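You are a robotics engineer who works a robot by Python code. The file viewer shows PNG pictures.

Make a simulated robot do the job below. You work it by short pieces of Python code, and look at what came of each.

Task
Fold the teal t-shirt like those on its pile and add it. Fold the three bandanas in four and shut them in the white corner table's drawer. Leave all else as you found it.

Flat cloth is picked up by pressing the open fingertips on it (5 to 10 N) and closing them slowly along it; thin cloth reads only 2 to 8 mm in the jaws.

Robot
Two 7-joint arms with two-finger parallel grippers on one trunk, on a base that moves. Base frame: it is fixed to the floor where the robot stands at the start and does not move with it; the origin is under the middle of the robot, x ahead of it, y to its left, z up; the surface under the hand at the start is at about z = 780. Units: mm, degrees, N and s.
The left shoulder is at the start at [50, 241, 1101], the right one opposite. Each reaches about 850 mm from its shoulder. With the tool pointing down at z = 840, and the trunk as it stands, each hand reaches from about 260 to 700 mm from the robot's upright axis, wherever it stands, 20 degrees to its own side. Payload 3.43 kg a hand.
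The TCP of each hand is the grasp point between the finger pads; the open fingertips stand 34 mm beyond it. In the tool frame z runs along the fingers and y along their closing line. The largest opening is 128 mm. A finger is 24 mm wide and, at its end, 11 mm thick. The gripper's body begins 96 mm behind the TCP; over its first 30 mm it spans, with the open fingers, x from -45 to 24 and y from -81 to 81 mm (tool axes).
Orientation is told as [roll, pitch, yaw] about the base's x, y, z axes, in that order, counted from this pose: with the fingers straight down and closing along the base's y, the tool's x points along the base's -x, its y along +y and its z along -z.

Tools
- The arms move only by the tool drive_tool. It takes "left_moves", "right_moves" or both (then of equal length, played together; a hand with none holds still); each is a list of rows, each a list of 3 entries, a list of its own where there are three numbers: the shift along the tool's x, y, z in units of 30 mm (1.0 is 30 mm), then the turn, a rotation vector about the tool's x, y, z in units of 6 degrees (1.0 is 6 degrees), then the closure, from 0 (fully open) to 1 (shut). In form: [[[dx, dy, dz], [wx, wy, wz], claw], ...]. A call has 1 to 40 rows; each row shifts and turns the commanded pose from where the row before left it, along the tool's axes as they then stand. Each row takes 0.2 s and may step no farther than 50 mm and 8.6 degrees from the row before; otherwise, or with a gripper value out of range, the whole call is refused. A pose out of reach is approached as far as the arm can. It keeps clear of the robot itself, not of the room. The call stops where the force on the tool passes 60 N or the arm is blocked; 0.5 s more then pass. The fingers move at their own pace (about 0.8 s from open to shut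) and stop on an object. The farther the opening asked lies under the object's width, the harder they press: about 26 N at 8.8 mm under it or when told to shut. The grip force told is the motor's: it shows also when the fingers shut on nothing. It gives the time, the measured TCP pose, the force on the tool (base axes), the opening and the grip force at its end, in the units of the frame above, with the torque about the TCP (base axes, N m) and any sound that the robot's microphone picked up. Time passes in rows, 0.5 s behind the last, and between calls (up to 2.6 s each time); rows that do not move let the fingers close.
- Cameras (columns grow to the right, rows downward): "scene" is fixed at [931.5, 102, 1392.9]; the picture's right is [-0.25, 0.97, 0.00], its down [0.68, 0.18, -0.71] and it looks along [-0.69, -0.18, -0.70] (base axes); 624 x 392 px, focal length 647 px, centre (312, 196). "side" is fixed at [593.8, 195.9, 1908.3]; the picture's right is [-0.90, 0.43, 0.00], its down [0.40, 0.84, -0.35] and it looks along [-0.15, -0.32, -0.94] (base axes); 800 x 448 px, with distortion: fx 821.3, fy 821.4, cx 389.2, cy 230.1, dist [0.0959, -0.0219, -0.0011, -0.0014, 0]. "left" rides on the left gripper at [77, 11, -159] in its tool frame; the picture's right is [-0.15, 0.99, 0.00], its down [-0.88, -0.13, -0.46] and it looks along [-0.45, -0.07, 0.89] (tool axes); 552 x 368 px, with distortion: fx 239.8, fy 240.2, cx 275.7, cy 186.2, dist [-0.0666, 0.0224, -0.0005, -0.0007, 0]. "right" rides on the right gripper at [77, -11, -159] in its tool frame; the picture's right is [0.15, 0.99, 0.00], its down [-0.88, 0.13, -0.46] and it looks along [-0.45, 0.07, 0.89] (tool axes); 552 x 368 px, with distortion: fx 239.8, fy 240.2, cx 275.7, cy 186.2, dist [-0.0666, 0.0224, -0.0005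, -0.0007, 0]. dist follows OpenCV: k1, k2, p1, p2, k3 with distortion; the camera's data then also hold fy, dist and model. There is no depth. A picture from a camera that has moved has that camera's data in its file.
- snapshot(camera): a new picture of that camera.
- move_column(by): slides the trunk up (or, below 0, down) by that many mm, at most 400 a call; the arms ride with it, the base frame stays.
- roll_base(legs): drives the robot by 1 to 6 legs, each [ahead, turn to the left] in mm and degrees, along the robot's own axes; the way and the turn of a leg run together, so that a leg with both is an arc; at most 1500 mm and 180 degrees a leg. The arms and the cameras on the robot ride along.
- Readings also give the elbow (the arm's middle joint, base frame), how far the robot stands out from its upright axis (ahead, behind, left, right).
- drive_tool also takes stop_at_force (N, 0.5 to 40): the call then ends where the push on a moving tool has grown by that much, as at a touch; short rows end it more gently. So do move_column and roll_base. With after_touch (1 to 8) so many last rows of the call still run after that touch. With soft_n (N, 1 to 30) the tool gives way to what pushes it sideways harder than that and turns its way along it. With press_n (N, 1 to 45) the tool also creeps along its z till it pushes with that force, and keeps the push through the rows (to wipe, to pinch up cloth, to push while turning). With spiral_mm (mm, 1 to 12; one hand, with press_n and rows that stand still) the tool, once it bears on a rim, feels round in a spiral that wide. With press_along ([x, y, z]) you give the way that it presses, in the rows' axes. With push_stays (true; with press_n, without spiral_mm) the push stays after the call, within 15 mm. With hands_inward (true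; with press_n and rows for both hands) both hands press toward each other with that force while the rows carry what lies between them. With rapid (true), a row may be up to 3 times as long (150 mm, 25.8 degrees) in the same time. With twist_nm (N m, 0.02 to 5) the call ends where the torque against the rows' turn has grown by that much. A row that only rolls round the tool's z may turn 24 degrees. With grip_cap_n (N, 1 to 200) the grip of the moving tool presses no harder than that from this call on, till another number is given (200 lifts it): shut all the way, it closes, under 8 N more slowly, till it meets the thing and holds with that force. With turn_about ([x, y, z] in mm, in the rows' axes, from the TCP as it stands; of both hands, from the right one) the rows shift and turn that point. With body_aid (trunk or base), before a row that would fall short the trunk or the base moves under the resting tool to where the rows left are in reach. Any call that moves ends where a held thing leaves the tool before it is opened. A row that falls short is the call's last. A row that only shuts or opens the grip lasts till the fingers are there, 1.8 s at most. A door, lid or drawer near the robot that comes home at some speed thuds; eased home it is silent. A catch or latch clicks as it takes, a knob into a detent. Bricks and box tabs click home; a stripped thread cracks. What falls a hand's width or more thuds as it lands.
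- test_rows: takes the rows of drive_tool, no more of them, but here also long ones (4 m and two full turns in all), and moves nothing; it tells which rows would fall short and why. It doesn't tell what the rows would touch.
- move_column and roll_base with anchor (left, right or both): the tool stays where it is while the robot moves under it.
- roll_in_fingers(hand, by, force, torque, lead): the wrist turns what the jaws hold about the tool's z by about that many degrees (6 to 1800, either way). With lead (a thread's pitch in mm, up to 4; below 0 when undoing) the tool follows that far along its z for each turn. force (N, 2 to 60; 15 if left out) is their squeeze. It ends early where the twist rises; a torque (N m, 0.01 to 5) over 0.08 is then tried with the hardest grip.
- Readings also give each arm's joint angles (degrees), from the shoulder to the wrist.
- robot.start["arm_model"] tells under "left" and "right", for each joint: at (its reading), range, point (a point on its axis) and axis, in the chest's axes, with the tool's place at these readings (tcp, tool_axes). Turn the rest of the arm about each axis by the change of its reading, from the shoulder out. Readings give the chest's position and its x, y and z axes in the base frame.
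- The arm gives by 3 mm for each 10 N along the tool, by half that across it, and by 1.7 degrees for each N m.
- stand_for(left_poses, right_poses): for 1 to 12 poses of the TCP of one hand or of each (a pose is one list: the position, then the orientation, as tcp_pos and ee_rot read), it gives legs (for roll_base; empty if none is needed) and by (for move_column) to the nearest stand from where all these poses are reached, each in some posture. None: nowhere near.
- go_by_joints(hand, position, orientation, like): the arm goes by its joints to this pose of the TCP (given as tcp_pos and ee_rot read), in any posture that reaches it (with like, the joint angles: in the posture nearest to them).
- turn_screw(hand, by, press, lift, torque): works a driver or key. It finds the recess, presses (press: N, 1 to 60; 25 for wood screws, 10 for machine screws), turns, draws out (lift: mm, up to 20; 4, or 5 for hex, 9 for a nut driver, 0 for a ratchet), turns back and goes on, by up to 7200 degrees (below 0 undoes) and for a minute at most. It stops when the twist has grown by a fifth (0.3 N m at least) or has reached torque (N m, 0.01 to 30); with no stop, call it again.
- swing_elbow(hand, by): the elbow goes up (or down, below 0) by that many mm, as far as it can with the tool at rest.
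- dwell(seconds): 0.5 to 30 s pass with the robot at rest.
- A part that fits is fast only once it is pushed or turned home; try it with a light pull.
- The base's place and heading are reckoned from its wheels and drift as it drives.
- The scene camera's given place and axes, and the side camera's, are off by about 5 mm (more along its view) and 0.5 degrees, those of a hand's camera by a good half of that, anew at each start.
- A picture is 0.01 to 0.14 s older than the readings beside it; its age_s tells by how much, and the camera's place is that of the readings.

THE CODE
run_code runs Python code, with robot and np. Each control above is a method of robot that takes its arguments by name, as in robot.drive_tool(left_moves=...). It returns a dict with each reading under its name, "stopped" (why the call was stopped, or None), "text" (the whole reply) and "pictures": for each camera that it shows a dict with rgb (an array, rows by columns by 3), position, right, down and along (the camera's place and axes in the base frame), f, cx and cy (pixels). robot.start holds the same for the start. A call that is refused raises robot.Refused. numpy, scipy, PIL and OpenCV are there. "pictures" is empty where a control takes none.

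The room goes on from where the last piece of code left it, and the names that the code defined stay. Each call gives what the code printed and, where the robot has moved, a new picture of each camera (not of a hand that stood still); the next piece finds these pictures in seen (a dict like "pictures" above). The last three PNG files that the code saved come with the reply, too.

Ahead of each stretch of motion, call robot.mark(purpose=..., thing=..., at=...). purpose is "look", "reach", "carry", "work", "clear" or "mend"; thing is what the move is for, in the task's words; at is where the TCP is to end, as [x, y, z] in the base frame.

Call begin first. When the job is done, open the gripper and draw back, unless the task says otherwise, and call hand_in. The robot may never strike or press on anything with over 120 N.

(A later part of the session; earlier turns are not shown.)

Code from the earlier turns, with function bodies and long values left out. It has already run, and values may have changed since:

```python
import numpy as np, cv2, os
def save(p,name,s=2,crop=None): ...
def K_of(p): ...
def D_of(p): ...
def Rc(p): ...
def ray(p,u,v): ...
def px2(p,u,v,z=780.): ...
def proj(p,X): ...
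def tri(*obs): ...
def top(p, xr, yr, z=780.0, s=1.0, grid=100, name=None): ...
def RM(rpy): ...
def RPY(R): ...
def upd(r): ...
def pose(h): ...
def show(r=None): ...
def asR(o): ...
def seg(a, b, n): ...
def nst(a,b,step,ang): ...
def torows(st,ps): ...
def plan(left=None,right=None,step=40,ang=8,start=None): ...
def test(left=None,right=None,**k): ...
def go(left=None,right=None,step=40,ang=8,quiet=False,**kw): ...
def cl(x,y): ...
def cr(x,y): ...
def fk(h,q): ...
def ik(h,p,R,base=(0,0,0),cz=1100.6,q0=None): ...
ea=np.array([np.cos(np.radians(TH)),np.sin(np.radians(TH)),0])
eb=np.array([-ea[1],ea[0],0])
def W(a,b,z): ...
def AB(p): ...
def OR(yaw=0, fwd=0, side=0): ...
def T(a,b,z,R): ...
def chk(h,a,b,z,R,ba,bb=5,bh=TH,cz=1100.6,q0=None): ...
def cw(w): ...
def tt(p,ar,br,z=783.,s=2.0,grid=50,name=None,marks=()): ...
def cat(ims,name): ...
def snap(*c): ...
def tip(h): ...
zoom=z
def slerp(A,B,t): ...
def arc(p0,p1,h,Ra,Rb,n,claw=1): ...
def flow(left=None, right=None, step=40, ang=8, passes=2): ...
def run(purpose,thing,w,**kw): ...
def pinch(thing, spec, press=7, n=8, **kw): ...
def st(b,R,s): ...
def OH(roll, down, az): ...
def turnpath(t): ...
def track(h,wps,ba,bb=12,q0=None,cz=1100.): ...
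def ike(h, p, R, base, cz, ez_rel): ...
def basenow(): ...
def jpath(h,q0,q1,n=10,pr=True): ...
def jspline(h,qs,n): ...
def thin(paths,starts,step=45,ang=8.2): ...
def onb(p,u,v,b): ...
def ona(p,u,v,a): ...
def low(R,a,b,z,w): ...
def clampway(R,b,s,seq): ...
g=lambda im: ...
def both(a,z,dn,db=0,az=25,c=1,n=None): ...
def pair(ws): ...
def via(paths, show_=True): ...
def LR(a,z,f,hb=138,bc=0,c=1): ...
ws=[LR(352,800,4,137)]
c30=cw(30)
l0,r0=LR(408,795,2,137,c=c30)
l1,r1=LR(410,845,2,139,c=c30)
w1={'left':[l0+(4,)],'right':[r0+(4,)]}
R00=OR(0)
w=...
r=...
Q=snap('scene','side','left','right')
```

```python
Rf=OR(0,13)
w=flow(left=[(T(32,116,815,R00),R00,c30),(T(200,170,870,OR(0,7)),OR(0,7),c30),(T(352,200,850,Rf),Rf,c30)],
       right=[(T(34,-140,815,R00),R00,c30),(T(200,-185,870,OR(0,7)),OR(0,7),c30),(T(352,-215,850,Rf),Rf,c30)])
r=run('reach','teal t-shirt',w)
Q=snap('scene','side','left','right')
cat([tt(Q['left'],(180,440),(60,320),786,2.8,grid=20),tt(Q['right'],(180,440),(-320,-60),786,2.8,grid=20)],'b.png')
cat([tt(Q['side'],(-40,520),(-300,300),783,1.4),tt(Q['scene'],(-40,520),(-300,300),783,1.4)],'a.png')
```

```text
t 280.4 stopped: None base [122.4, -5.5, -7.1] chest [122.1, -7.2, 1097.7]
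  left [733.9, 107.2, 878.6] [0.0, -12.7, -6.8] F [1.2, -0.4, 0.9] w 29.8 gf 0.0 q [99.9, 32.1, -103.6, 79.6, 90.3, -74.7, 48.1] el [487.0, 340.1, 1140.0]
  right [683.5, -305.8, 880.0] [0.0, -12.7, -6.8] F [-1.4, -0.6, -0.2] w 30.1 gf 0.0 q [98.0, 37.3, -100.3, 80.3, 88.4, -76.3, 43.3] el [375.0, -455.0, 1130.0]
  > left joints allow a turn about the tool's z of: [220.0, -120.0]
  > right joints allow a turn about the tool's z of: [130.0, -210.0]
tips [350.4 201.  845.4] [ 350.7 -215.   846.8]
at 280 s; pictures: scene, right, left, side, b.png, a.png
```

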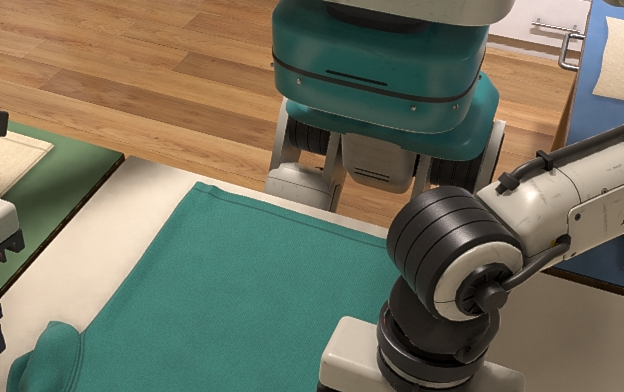

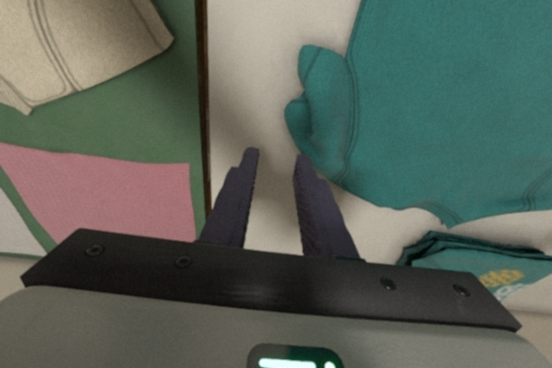

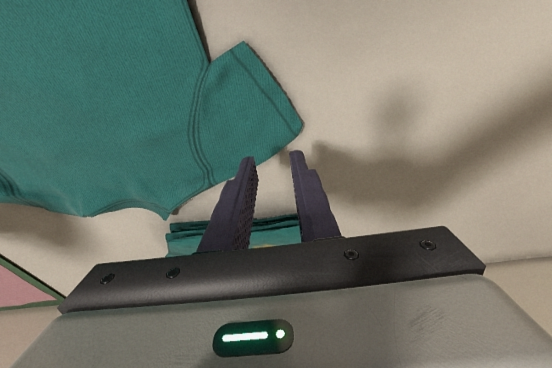

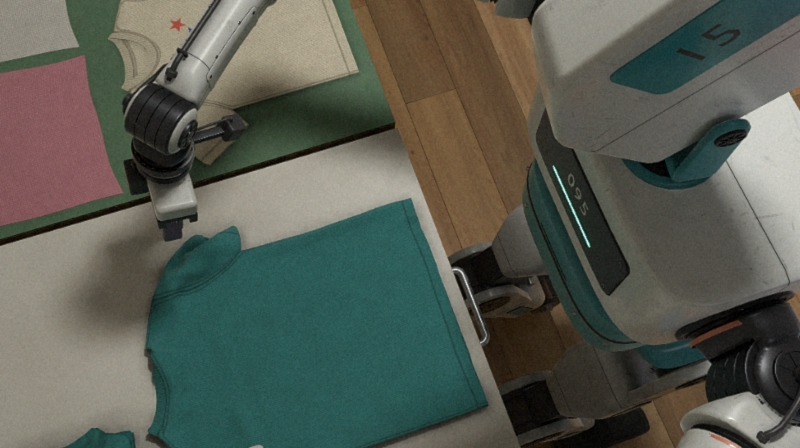

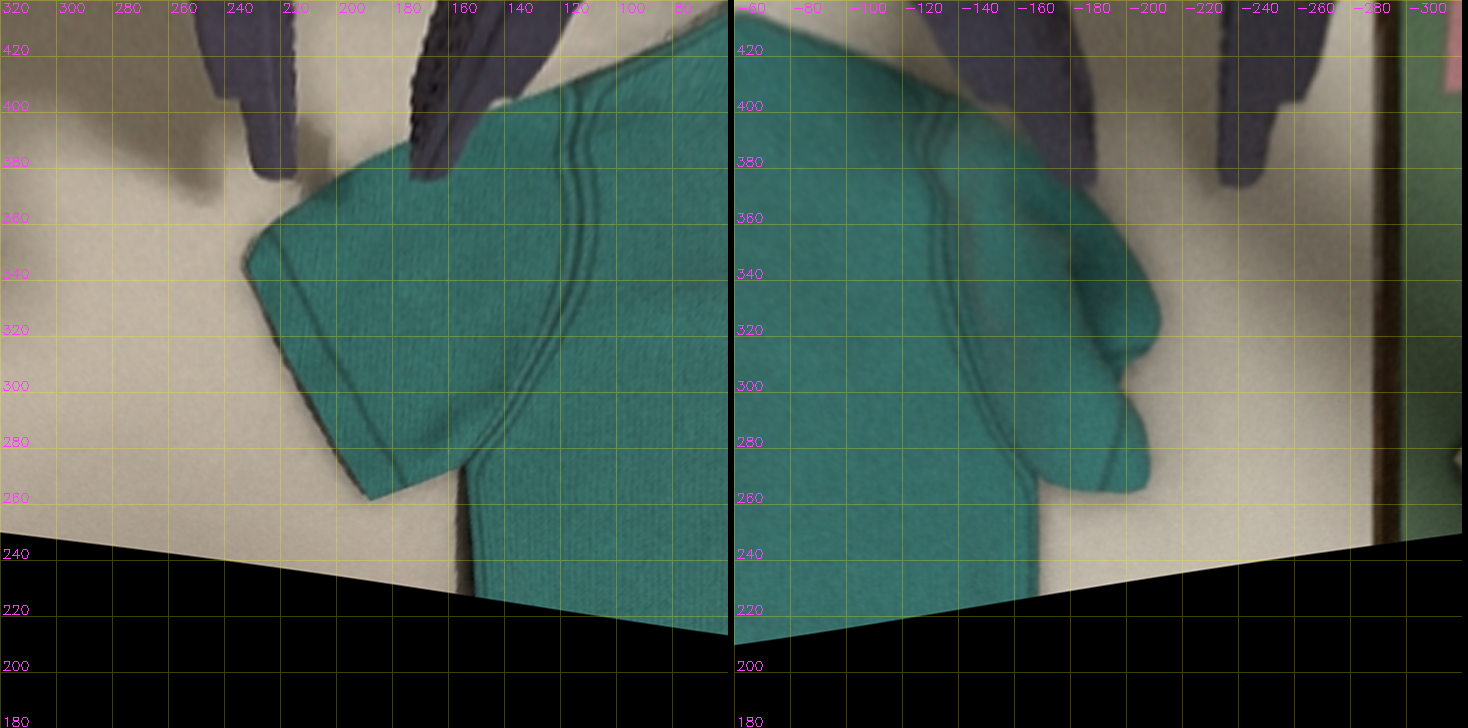

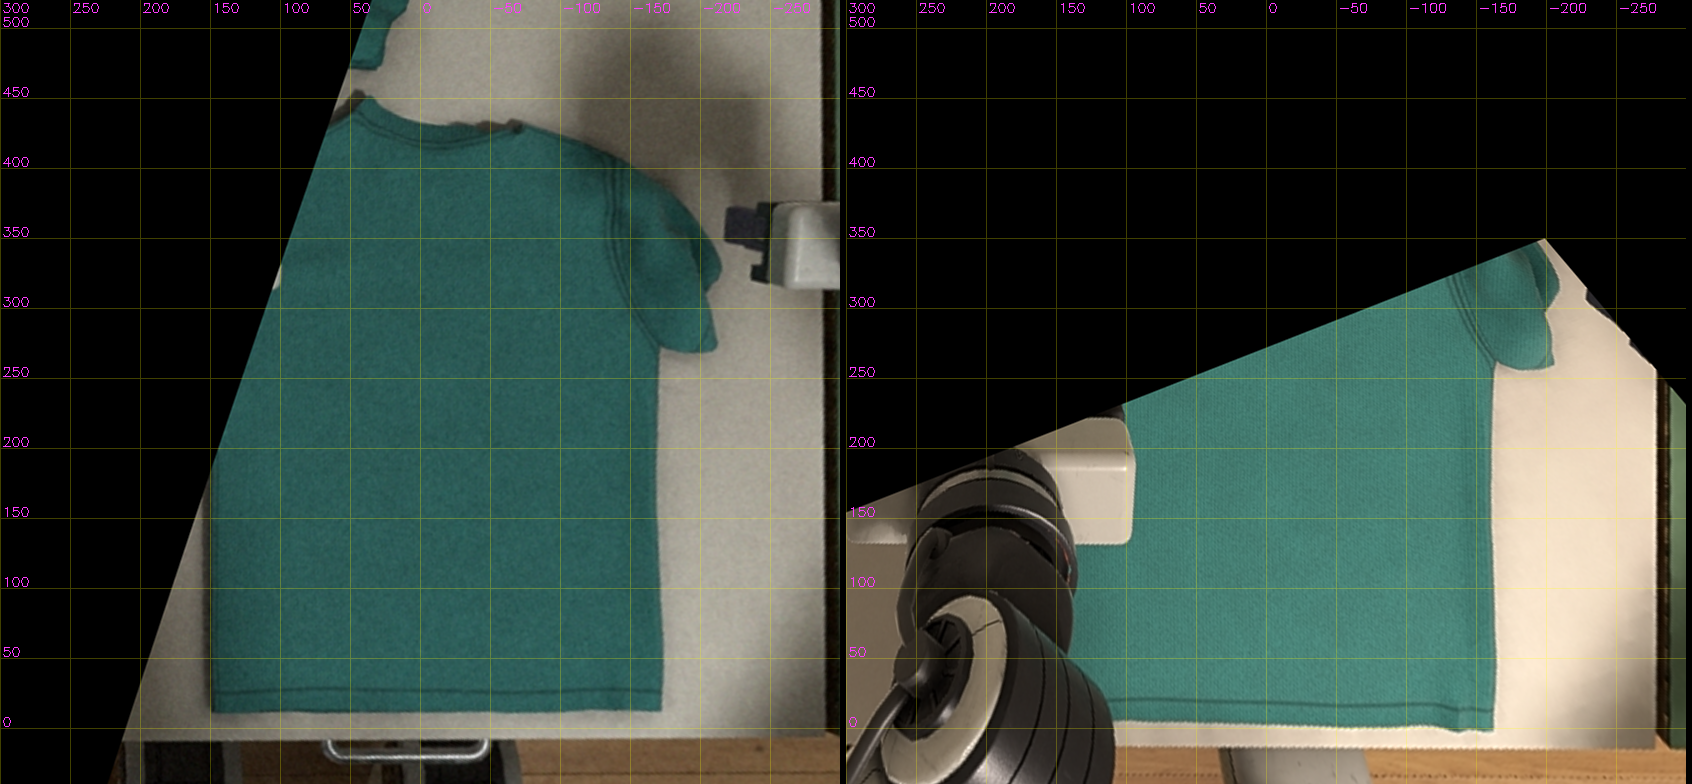

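```python
def enh(im,g=0.7):
    x=im.astype(np.float32)/255;return (np.clip(x**g*1.15,0,1)*255).astype(np.uint8)
cat([enh(zoom(Q['right'],(265,30,385,200),5)),enh(zoom(Q['scene'],(0,300,110,392),7)),enh(zoom(Q['side'],(140,210,260,320),6))],'a.png')
for (u,v),(u2,v2) in ((( 303,46),(52,322)),((286,112),(8,368))):
    X,e=tri((Q['right'],u,v),(Q['scene'],u2,v2));print(AB(X),e)
X,e=tri((Q['right'],286,112),(Q['side'],197,236));print(AB(X),e)
X,e=tri((Q['right'],303,46),(Q['side'],234,227));print(AB(X),e)
```

```text
[ 263.8 -203.7  783.9] [np.float64(3.569186582233741), np.float64(3.5691865822336415)]
[ 326.6 -209.1  784.5] [np.float64(1.4902760458010917), np.float64(1.4902760458010063)]
[ 326.  -210.2  788.2] [np.float64(0.32153461434675773), np.float64(0.3215346143468974)]
[ 269.  -206.5  787.6] [np.float64(2.901599484896442), np.float64(2.901599484896521)]
at 280 s; pictures: none, as the robot has not moved
```

```python
cat([enh(zoom(Q['right'],(265,30,385,200),5)),enh(zoom(Q['scene'],(0,300,110,392),6)),enh(zoom(Q['side'],(140,210,260,320),5))],'d.png')
import os;print(os.getcwd(),os.listdir('.'))
```

```text
/workdir/runs/start0 ['now.json', '.link', 'r.png', '.new', 'a.png', '.mark', 'c.png', 's.png', '.shown', 'd.png', 'l.png', 'printed.txt', 'pics', 'b.png']
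at 280 s; pictures: d.png
```

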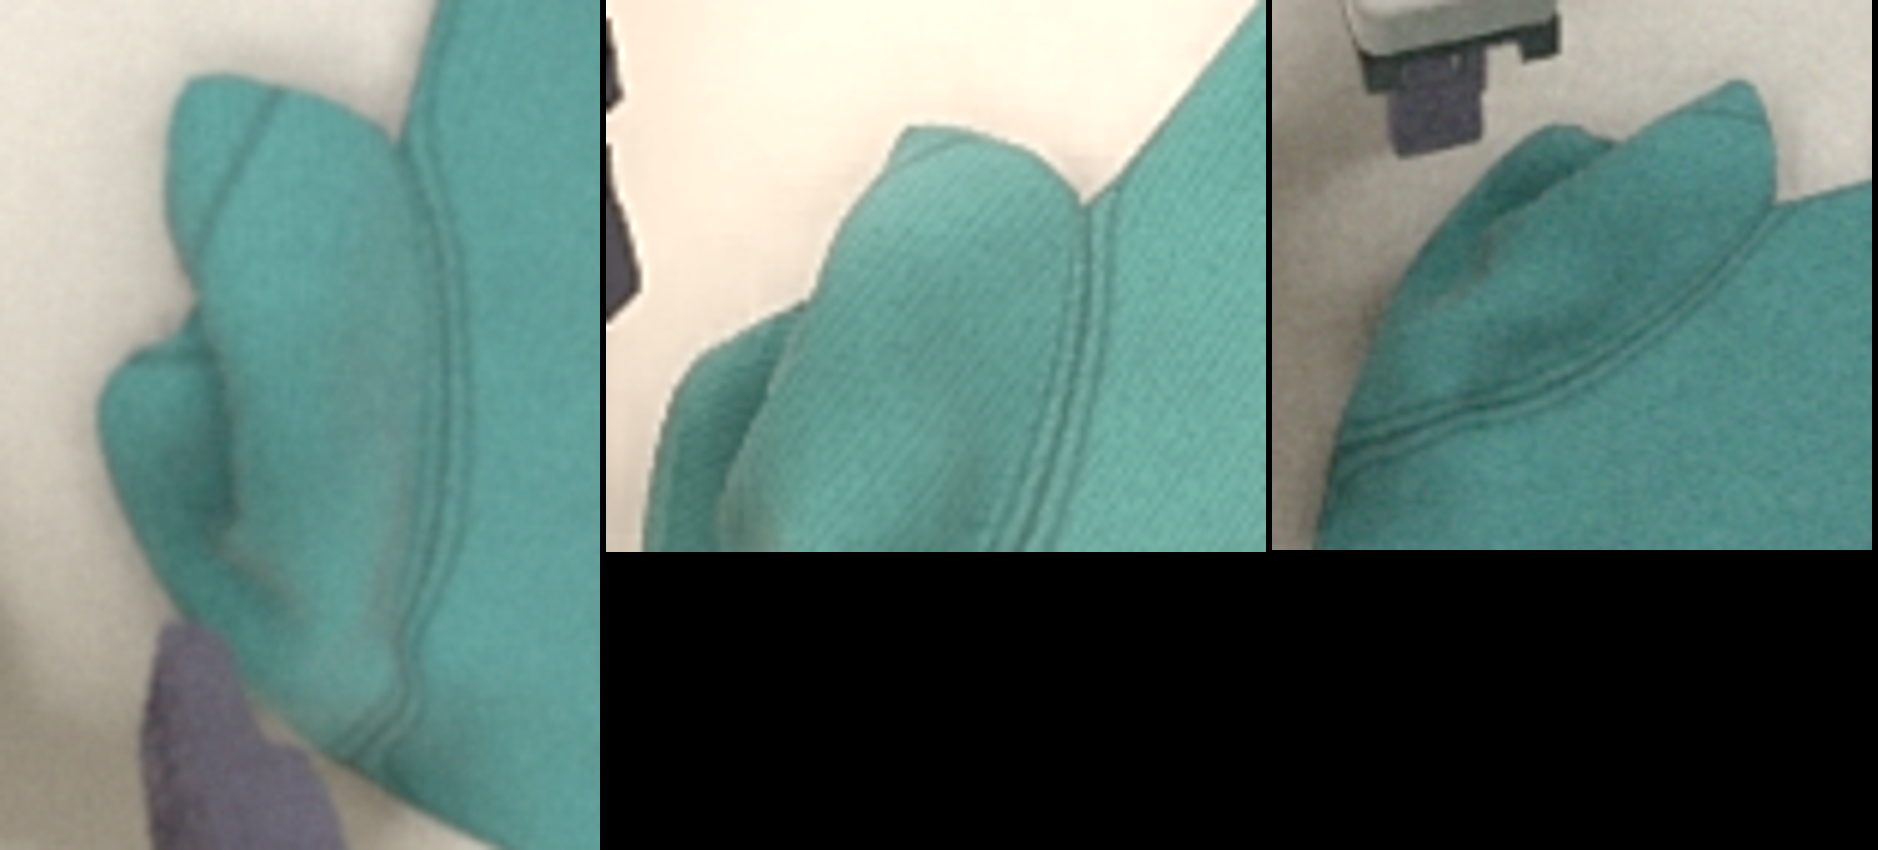

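```python
w=flow(left=[(T(220,60,880,OR(-5,6)),OR(-5,6),c30),(T(60,-125,840,R00),R00,c30),(T(36,-146,805,R00),R00,c30)],
       right=[(T(348,-217,830,Rf),Rf,c30),(T(346,-218,810,Rf),Rf,c30),(T(345,-218,794,Rf),Rf,c30)])
r=run('reach','teal t-shirt',w,quiet=True)
if r and not r['stopped']:
    pr=pose('right')[0]
    robot.mark(purpose='work',thing='teal t-shirt',at=[float(v) for v in T(366,-252,785,Rf)])
    r=go(right=[(None,None,None,3),(pr+21*ea-36*eb,None,None,5)],press_n=4,press_along=[float(v) for v in (Rf.T@np.array([0,0,-1.]))])
    print(tip('left'),tip('right'))
Q=snap('scene','side','left','right')
cat([tt(Q['right'],(180,440),(-320,-60),786,2.6,grid=20),tt(Q['side'],(-40,480),(-300,200),783,1.4),tt(Q['left'],(-40,120),(-220,-60),783,2.6,grid=20)],'a.png')
```

```text
tips [  33.5 -144.8  804.8] [ 345.  -218.   793.7]
t 285.7 stopped: None base [122.4, -5.5, -7.1] chest [122.2, -7.2, 1098.4]
  left [385.1, -198.3, 839.0] [0.0, 0.1, -7.3] F [-1.4, 0.7, -0.1] w 29.8 gf 0.1 q [98.5, -17.0, -100.4, 89.0, 98.7, -77.3, 104.0] el [474.0, 82.0, 1138.0]
  right [693.9, -346.3, 819.3] [0.2, -12.9, -7.1] F [-1.7, 2.4, 0.0] w 30.1 gf 0.1 q [90.8, 39.1, -100.6, 74.7, 85.5, -69.9, 37.3] el [371.0, -463.0, 1098.0]
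  > right joints allow a turn about the tool's z of: [130.0, -210.0]
[  33.9 -144.7  805. ] [ 366.1 -253.9  786.2]
at 286 s; pictures: scene, right, left, side, a.png
```

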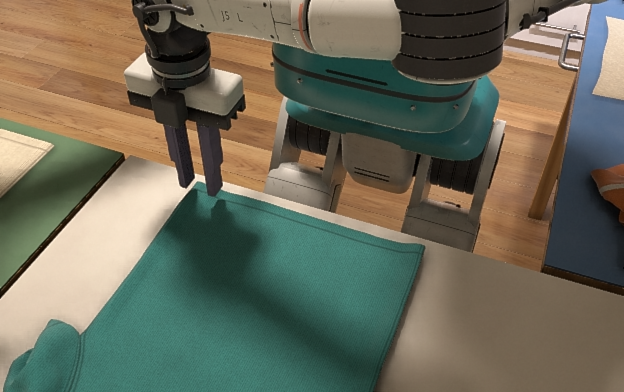

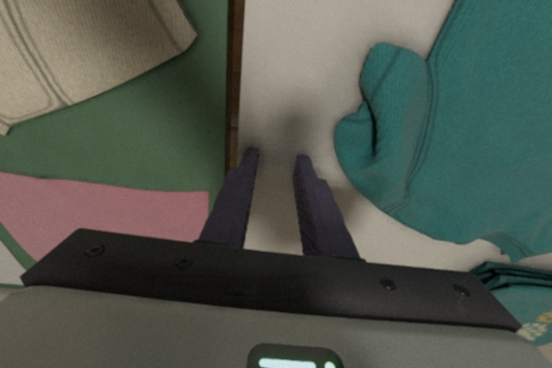

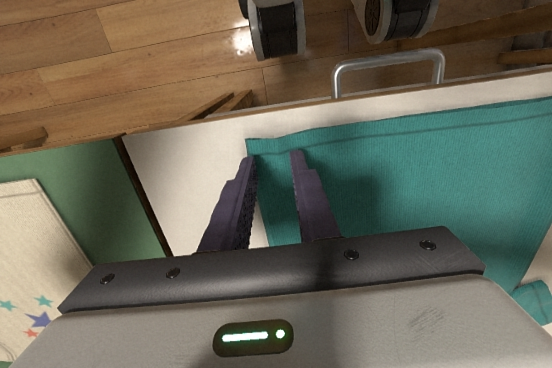

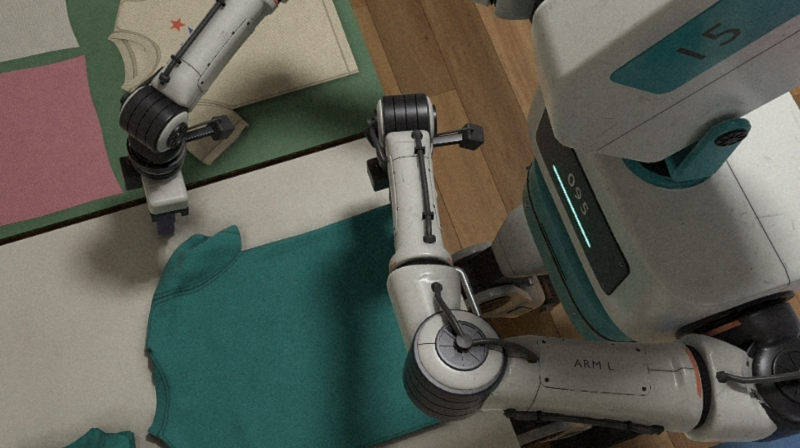

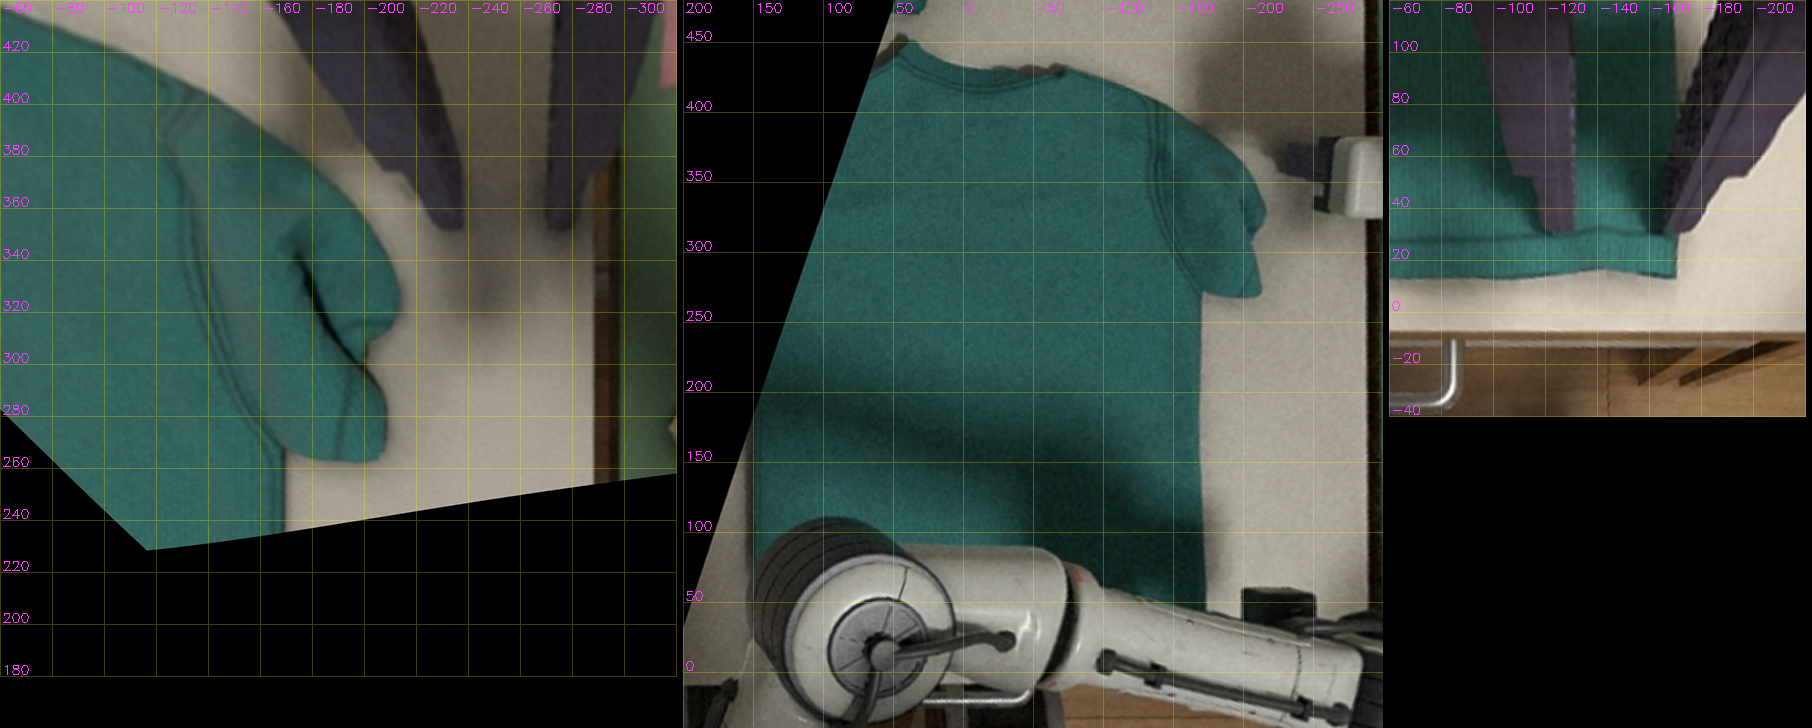

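```python
w=flow(right=[(T(358,-240,803,Rf),Rf,c30),(T(343,-217,803,Rf),Rf,c30),(T(343,-217,787,Rf),Rf,c30)],step=20,passes=1)
r=run('mend','teal t-shirt',w,quiet=True)
if r and not r['stopped']:
    pr=pose('right')[0]
    robot.mark(purpose='work',thing='teal t-shirt',at=[float(v) for v in T(364,-252,785,Rf)])
    r=go(right=[(None,None,None,4),(pr+21*ea-36*eb,None,None,6)],press_n=7,press_along=[float(v) for v in (Rf.T@np.array([0,0,-1.]))])
    print(tip('left'),tip('right'))
Q=snap('scene','side','left','right')
cat([tt(Q['right'],(180,440),(-320,-60),786,2.6,grid=20),tt(Q['side'],(-40,480),(-300,200),783,1.4)],'a.png')
```

```text
tips [  33.9 -144.7  805. ] [ 343.3 -216.8  786. ]
t 289.6 stopped: None base [122.4, -5.5, -7.1] chest [121.5, -6.8, 1098.5]
  left [384.7, -198.0, 839.2] [0.0, 0.1, -7.3] F [-1.5, 0.7, 0.0] w 29.8 gf 0.1 q [98.5, -17.0, -100.4, 89.0, 98.6, -77.3, 104.0] el [474.0, 82.0, 1138.0]
  right [691.8, -342.6, 817.4] [0.2, -13.3, -7.1] F [-2.2, 2.9, 6.0] w 30.4 gf 1.2 q [89.6, 39.4, -99.1, 75.7, 83.9, -70.1, 38.3] el [370.0, -464.0, 1094.0]
  > right joints allow a turn about the tool's z of: [130.0, -210.0]
[  33.5 -144.5  805.2] [ 363.8 -250.5  784.3]
at 290 s; pictures: scene, right, side, a.png
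```

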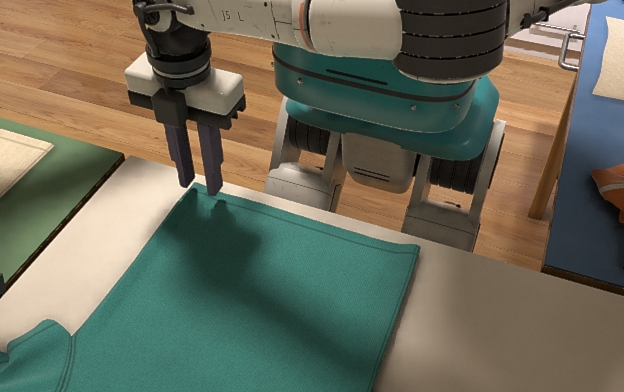

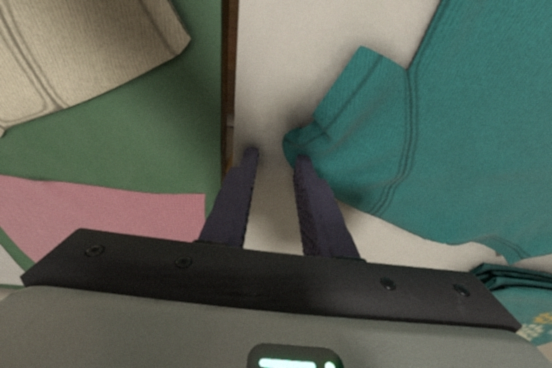

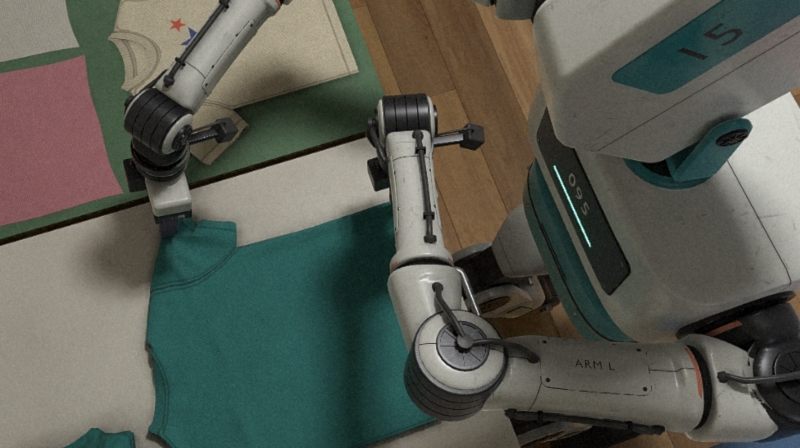

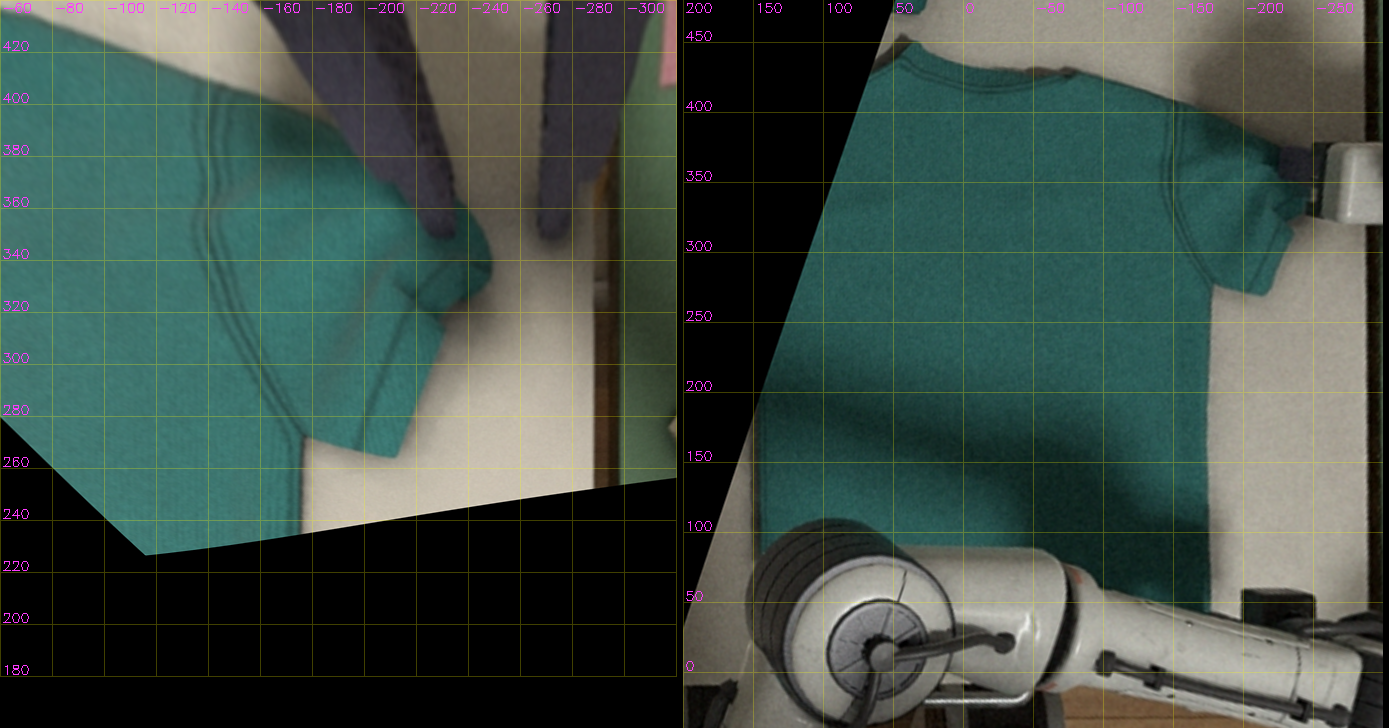

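```python
w=flow(right=[(T(364,-250,803,Rf),Rf,c30),(T(348,-224,812,Rf),Rf,c30)],step=20,passes=1)
r=run('reach','teal t-shirt',w,quiet=True)
Q=snap('scene','side','left','right')
cat([tt(Q['right'],(180,440),(-320,-60),784,2.6,grid=20),tt(Q['side'],(-40,480),(-300,200),783,1.4),tt(Q['left'],(-40,120),(-220,-60),783,2.6,grid=20)],'a.png')
```

```text
tips [  33.9 -144.7  805. ] [ 348.1 -226.1  807.4]
at 291 s; pictures: scene, right, side, a.png
```

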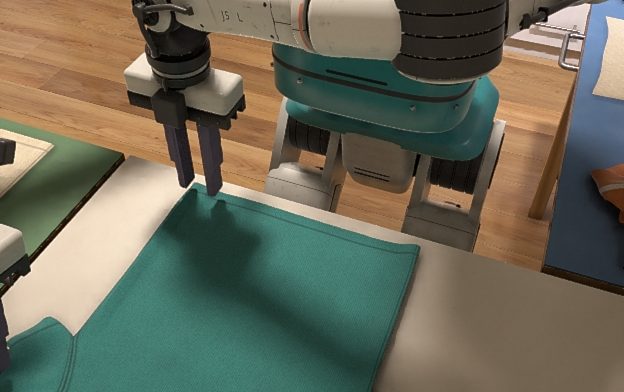

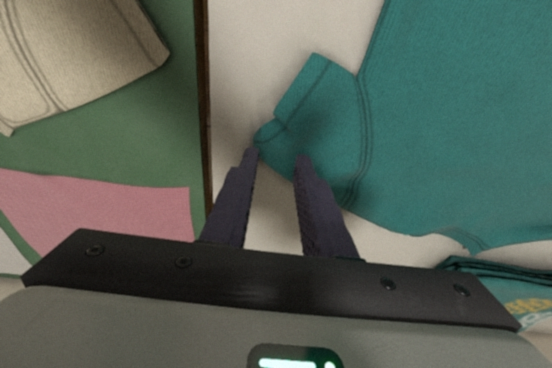

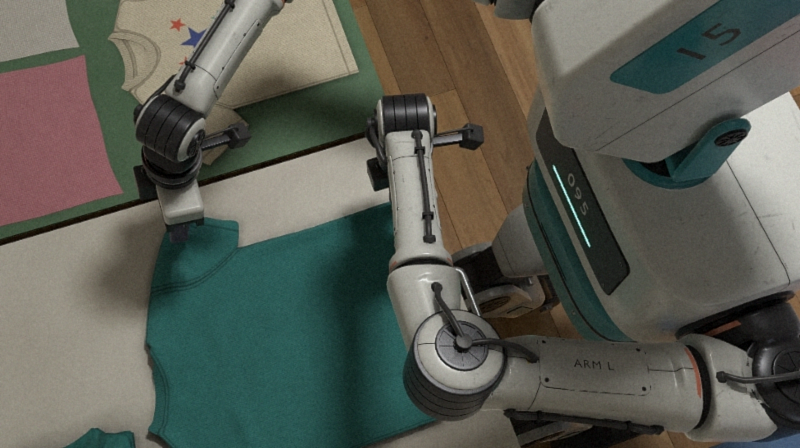

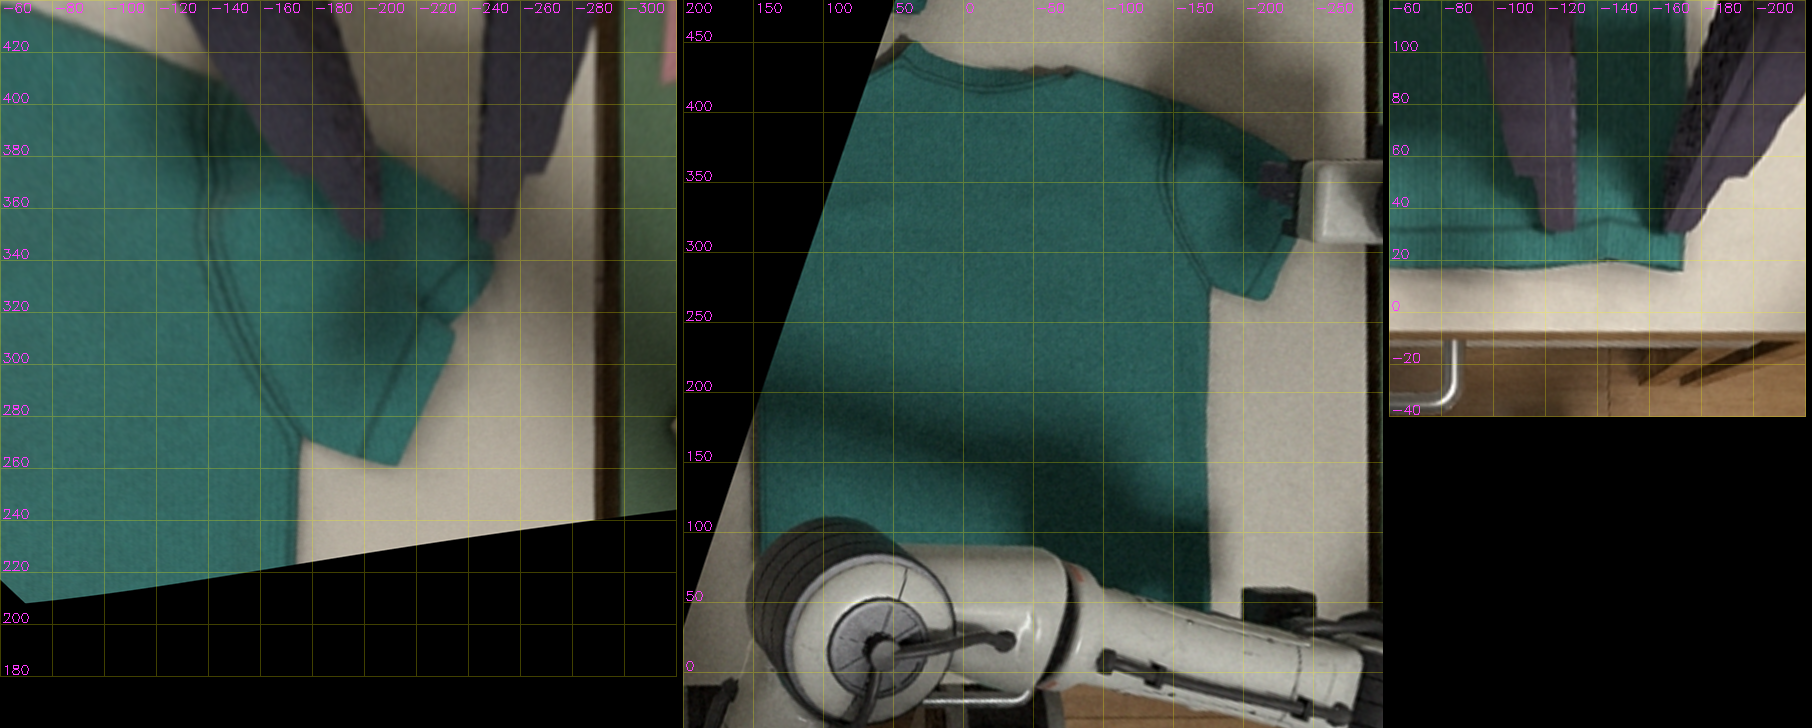

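```python
r=pinch('teal t-shirt',{'left':(38,-148,789,R00,13*eb),'right':(342,-217,793,Rf,13*eb)},press=7,n=7)
```

```text
t 294.7 stopped: None base [122.4, -5.5, -7.1] chest [121.4, -7.0, 1098.5]
  left [389.8, -190.6, 816.5] [-0.4, -0.3, -6.7] F [-0.8, -2.4, 7.5] w 4.2 gf 4.8 q [96.2, -15.6, -103.0, 90.5, 95.8, -75.0, 105.1] el [479.0, 89.0, 1126.0]
  right [679.0, -295.0, 818.2] [0.0, -13.4, -6.8] F [-1.8, -3.9, 7.0] w 2.9 gf 26.3 q [89.3, 37.0, -98.2, 81.8, 80.9, -72.0, 46.8] el [379.0, -454.0, 1091.9]
  > left joints allow a turn about the tool's z of: [270.0, -60.0]
  > right joints allow a turn about the tool's z of: [120.0, -220.0]
tips [  37.9 -136.8  782.5] [ 345.4 -204.9  785.1]
at 295 s; pictures: scene, right, left, side
```

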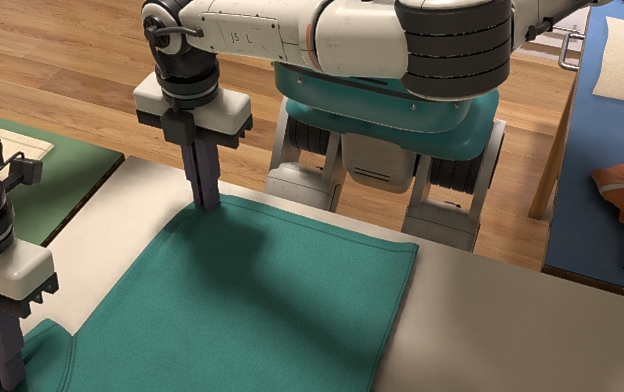

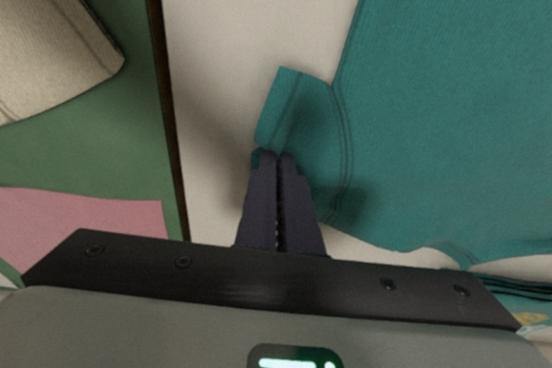

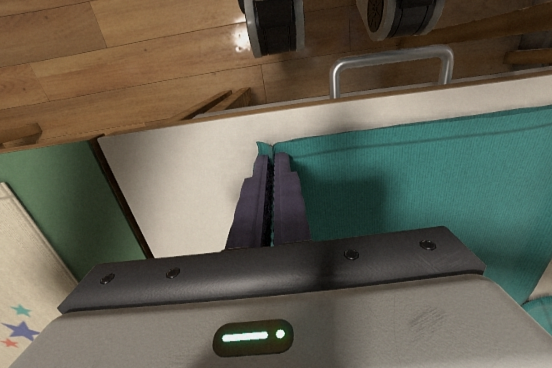

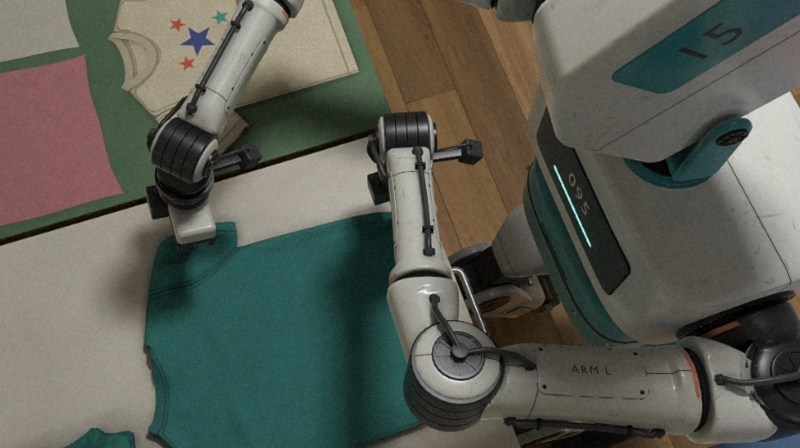

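```python
wl=arc((38,-137,785),(38,-70,795),27,R00,R00,14)
wr=arc((345,-205,788),(344,-16,801),78,Rf,Rf,14)
r=run('work','teal t-shirt',{'left':wl,'right':wr})
Q=snap('scene','side','left','right')
cat([tt(Q['side'],(-40,480),(-250,200),787,1.4),tt(Q['scene'],(-40,480),(-250,200),787,1.4),tt(Q['right'],(180,440),(-160,100),790,2.2,grid=20)],'a.png')
```

```text
t 297.9 stopped: None base [122.4, -5.5, -7.1] chest [122.1, -7.2, 1100.1]
  left [399.0, -123.3, 826.7] [0.5, 0.1, -7.2] F [0.6, 1.2, 0.8] w 3.8 gf 4.1 q [97.8, -3.9, -102.8, 104.6, 94.6, -75.7, 106.9] el [500.0, 148.0, 1138.0]
  right [700.4, -106.4, 829.8] [0.1, -12.7, -6.9] F [-0.5, -1.2, 1.0] w 2.6 gf 25.5 q [89.4, 9.0, -97.0, 67.1, 81.3, -76.6, 59.8] el [445.0, -319.0, 1094.0]
  > left joints allow a turn about the tool's z of: [270.0, -70.0]
  > right joints allow a turn about the tool's z of: [110.0, -230.0]
tips [ 38.6 -68.3 792.7] [343.2 -15.  796.6]
at 298 s; pictures: scene, right, left, side, a.png
```

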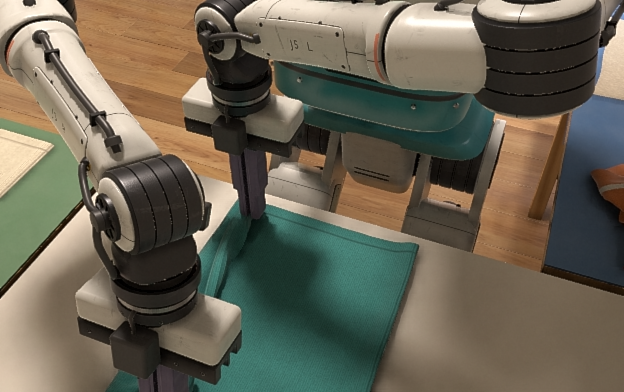

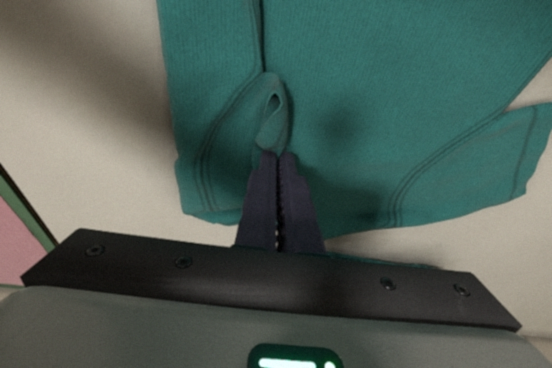

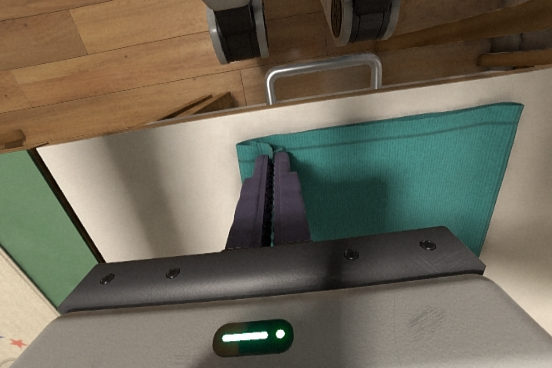

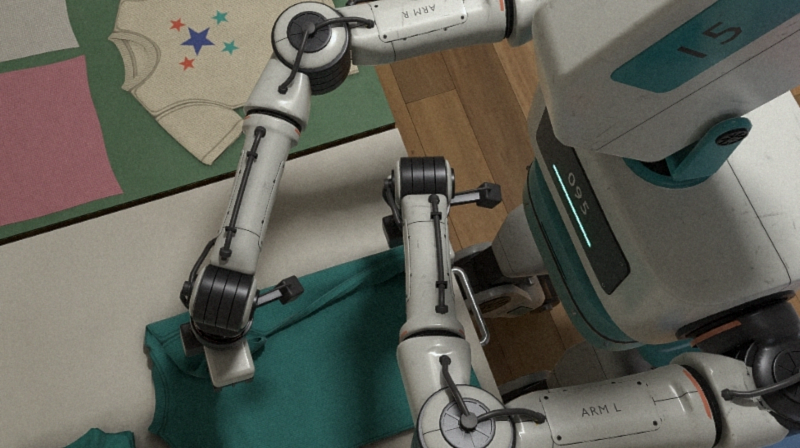

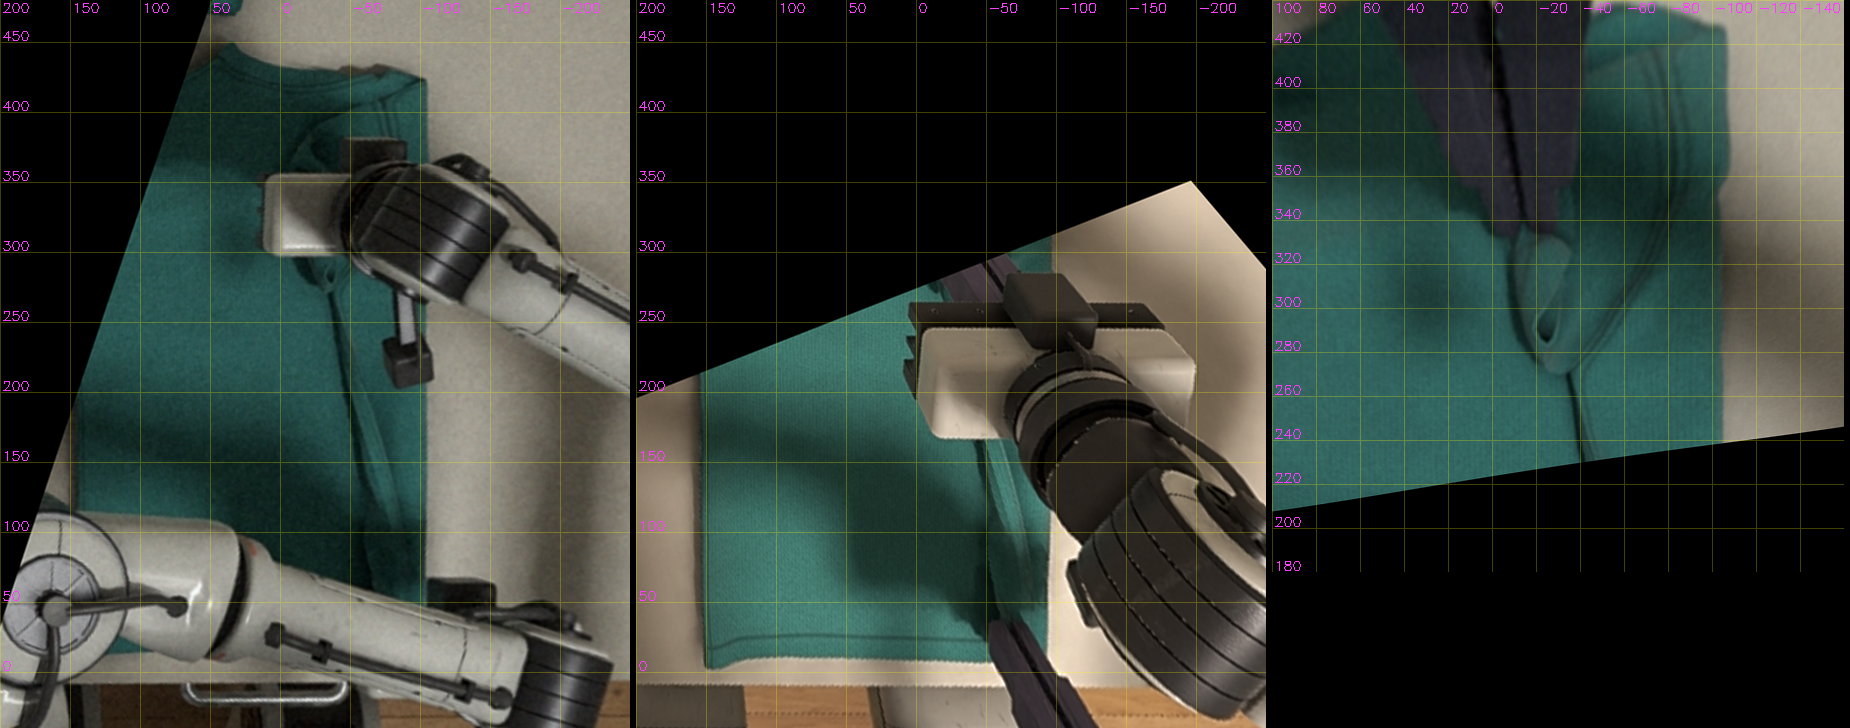

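```python
c24=cw(24)
w={'left':[(T(38,-60,794,R00),R00,c24,4),(T(38,-30,795,R00),R00,c24,5),(T(40,-22,830,R00),R00,c30,2)],
   'right':[(T(341,-6,797,Rf),Rf,c24,4),(T(333,52,794,Rf),Rf,c24,5),(T(333,60,835,Rf),Rf,c30,2)]}
r=run('work','teal t-shirt',w)
Q=snap('scene','side','left','right')
cat([tt(Q['side'],(-40,480),(-250,200),787,1.4),tt(Q['left'],(-40,140),(-140,40),787,2.6,grid=20),tt(Q['right'],(180,440),(-160,100),790,2.2,grid=20)],'a.png')
```

```text
t 300.8 stopped: None base [122.4, -5.5, -7.1] chest [122.1, -7.2, 1097.9]
  left [405.9, -76.5, 863.7] [-0.2, 0.1, -7.2] F [-0.5, -1.4, -1.2] w 30.1 gf 0.1 q [102.8, 6.0, -99.9, 114.3, 98.4, -77.0, 106.1] el [504.0, 201.0, 1164.0]
  right [699.6, -30.0, 868.3] [-0.3, -13.1, -7.3] F [-1.3, -1.2, -0.7] w 29.8 gf 0.1 q [92.7, -3.7, -94.7, 57.1, 83.2, -81.3, 62.0] el [453.0, -251.0, 1111.0]
  > left joints allow a turn about the tool's z of: [270.0, -90.0]
  > right joints allow a turn about the tool's z of: [110.0, -230.0]
tips [ 39.7 -21.4 829.7] [333.3  60.4 835.2]
at 301 s; pictures: scene, right, left, side, a.png
```

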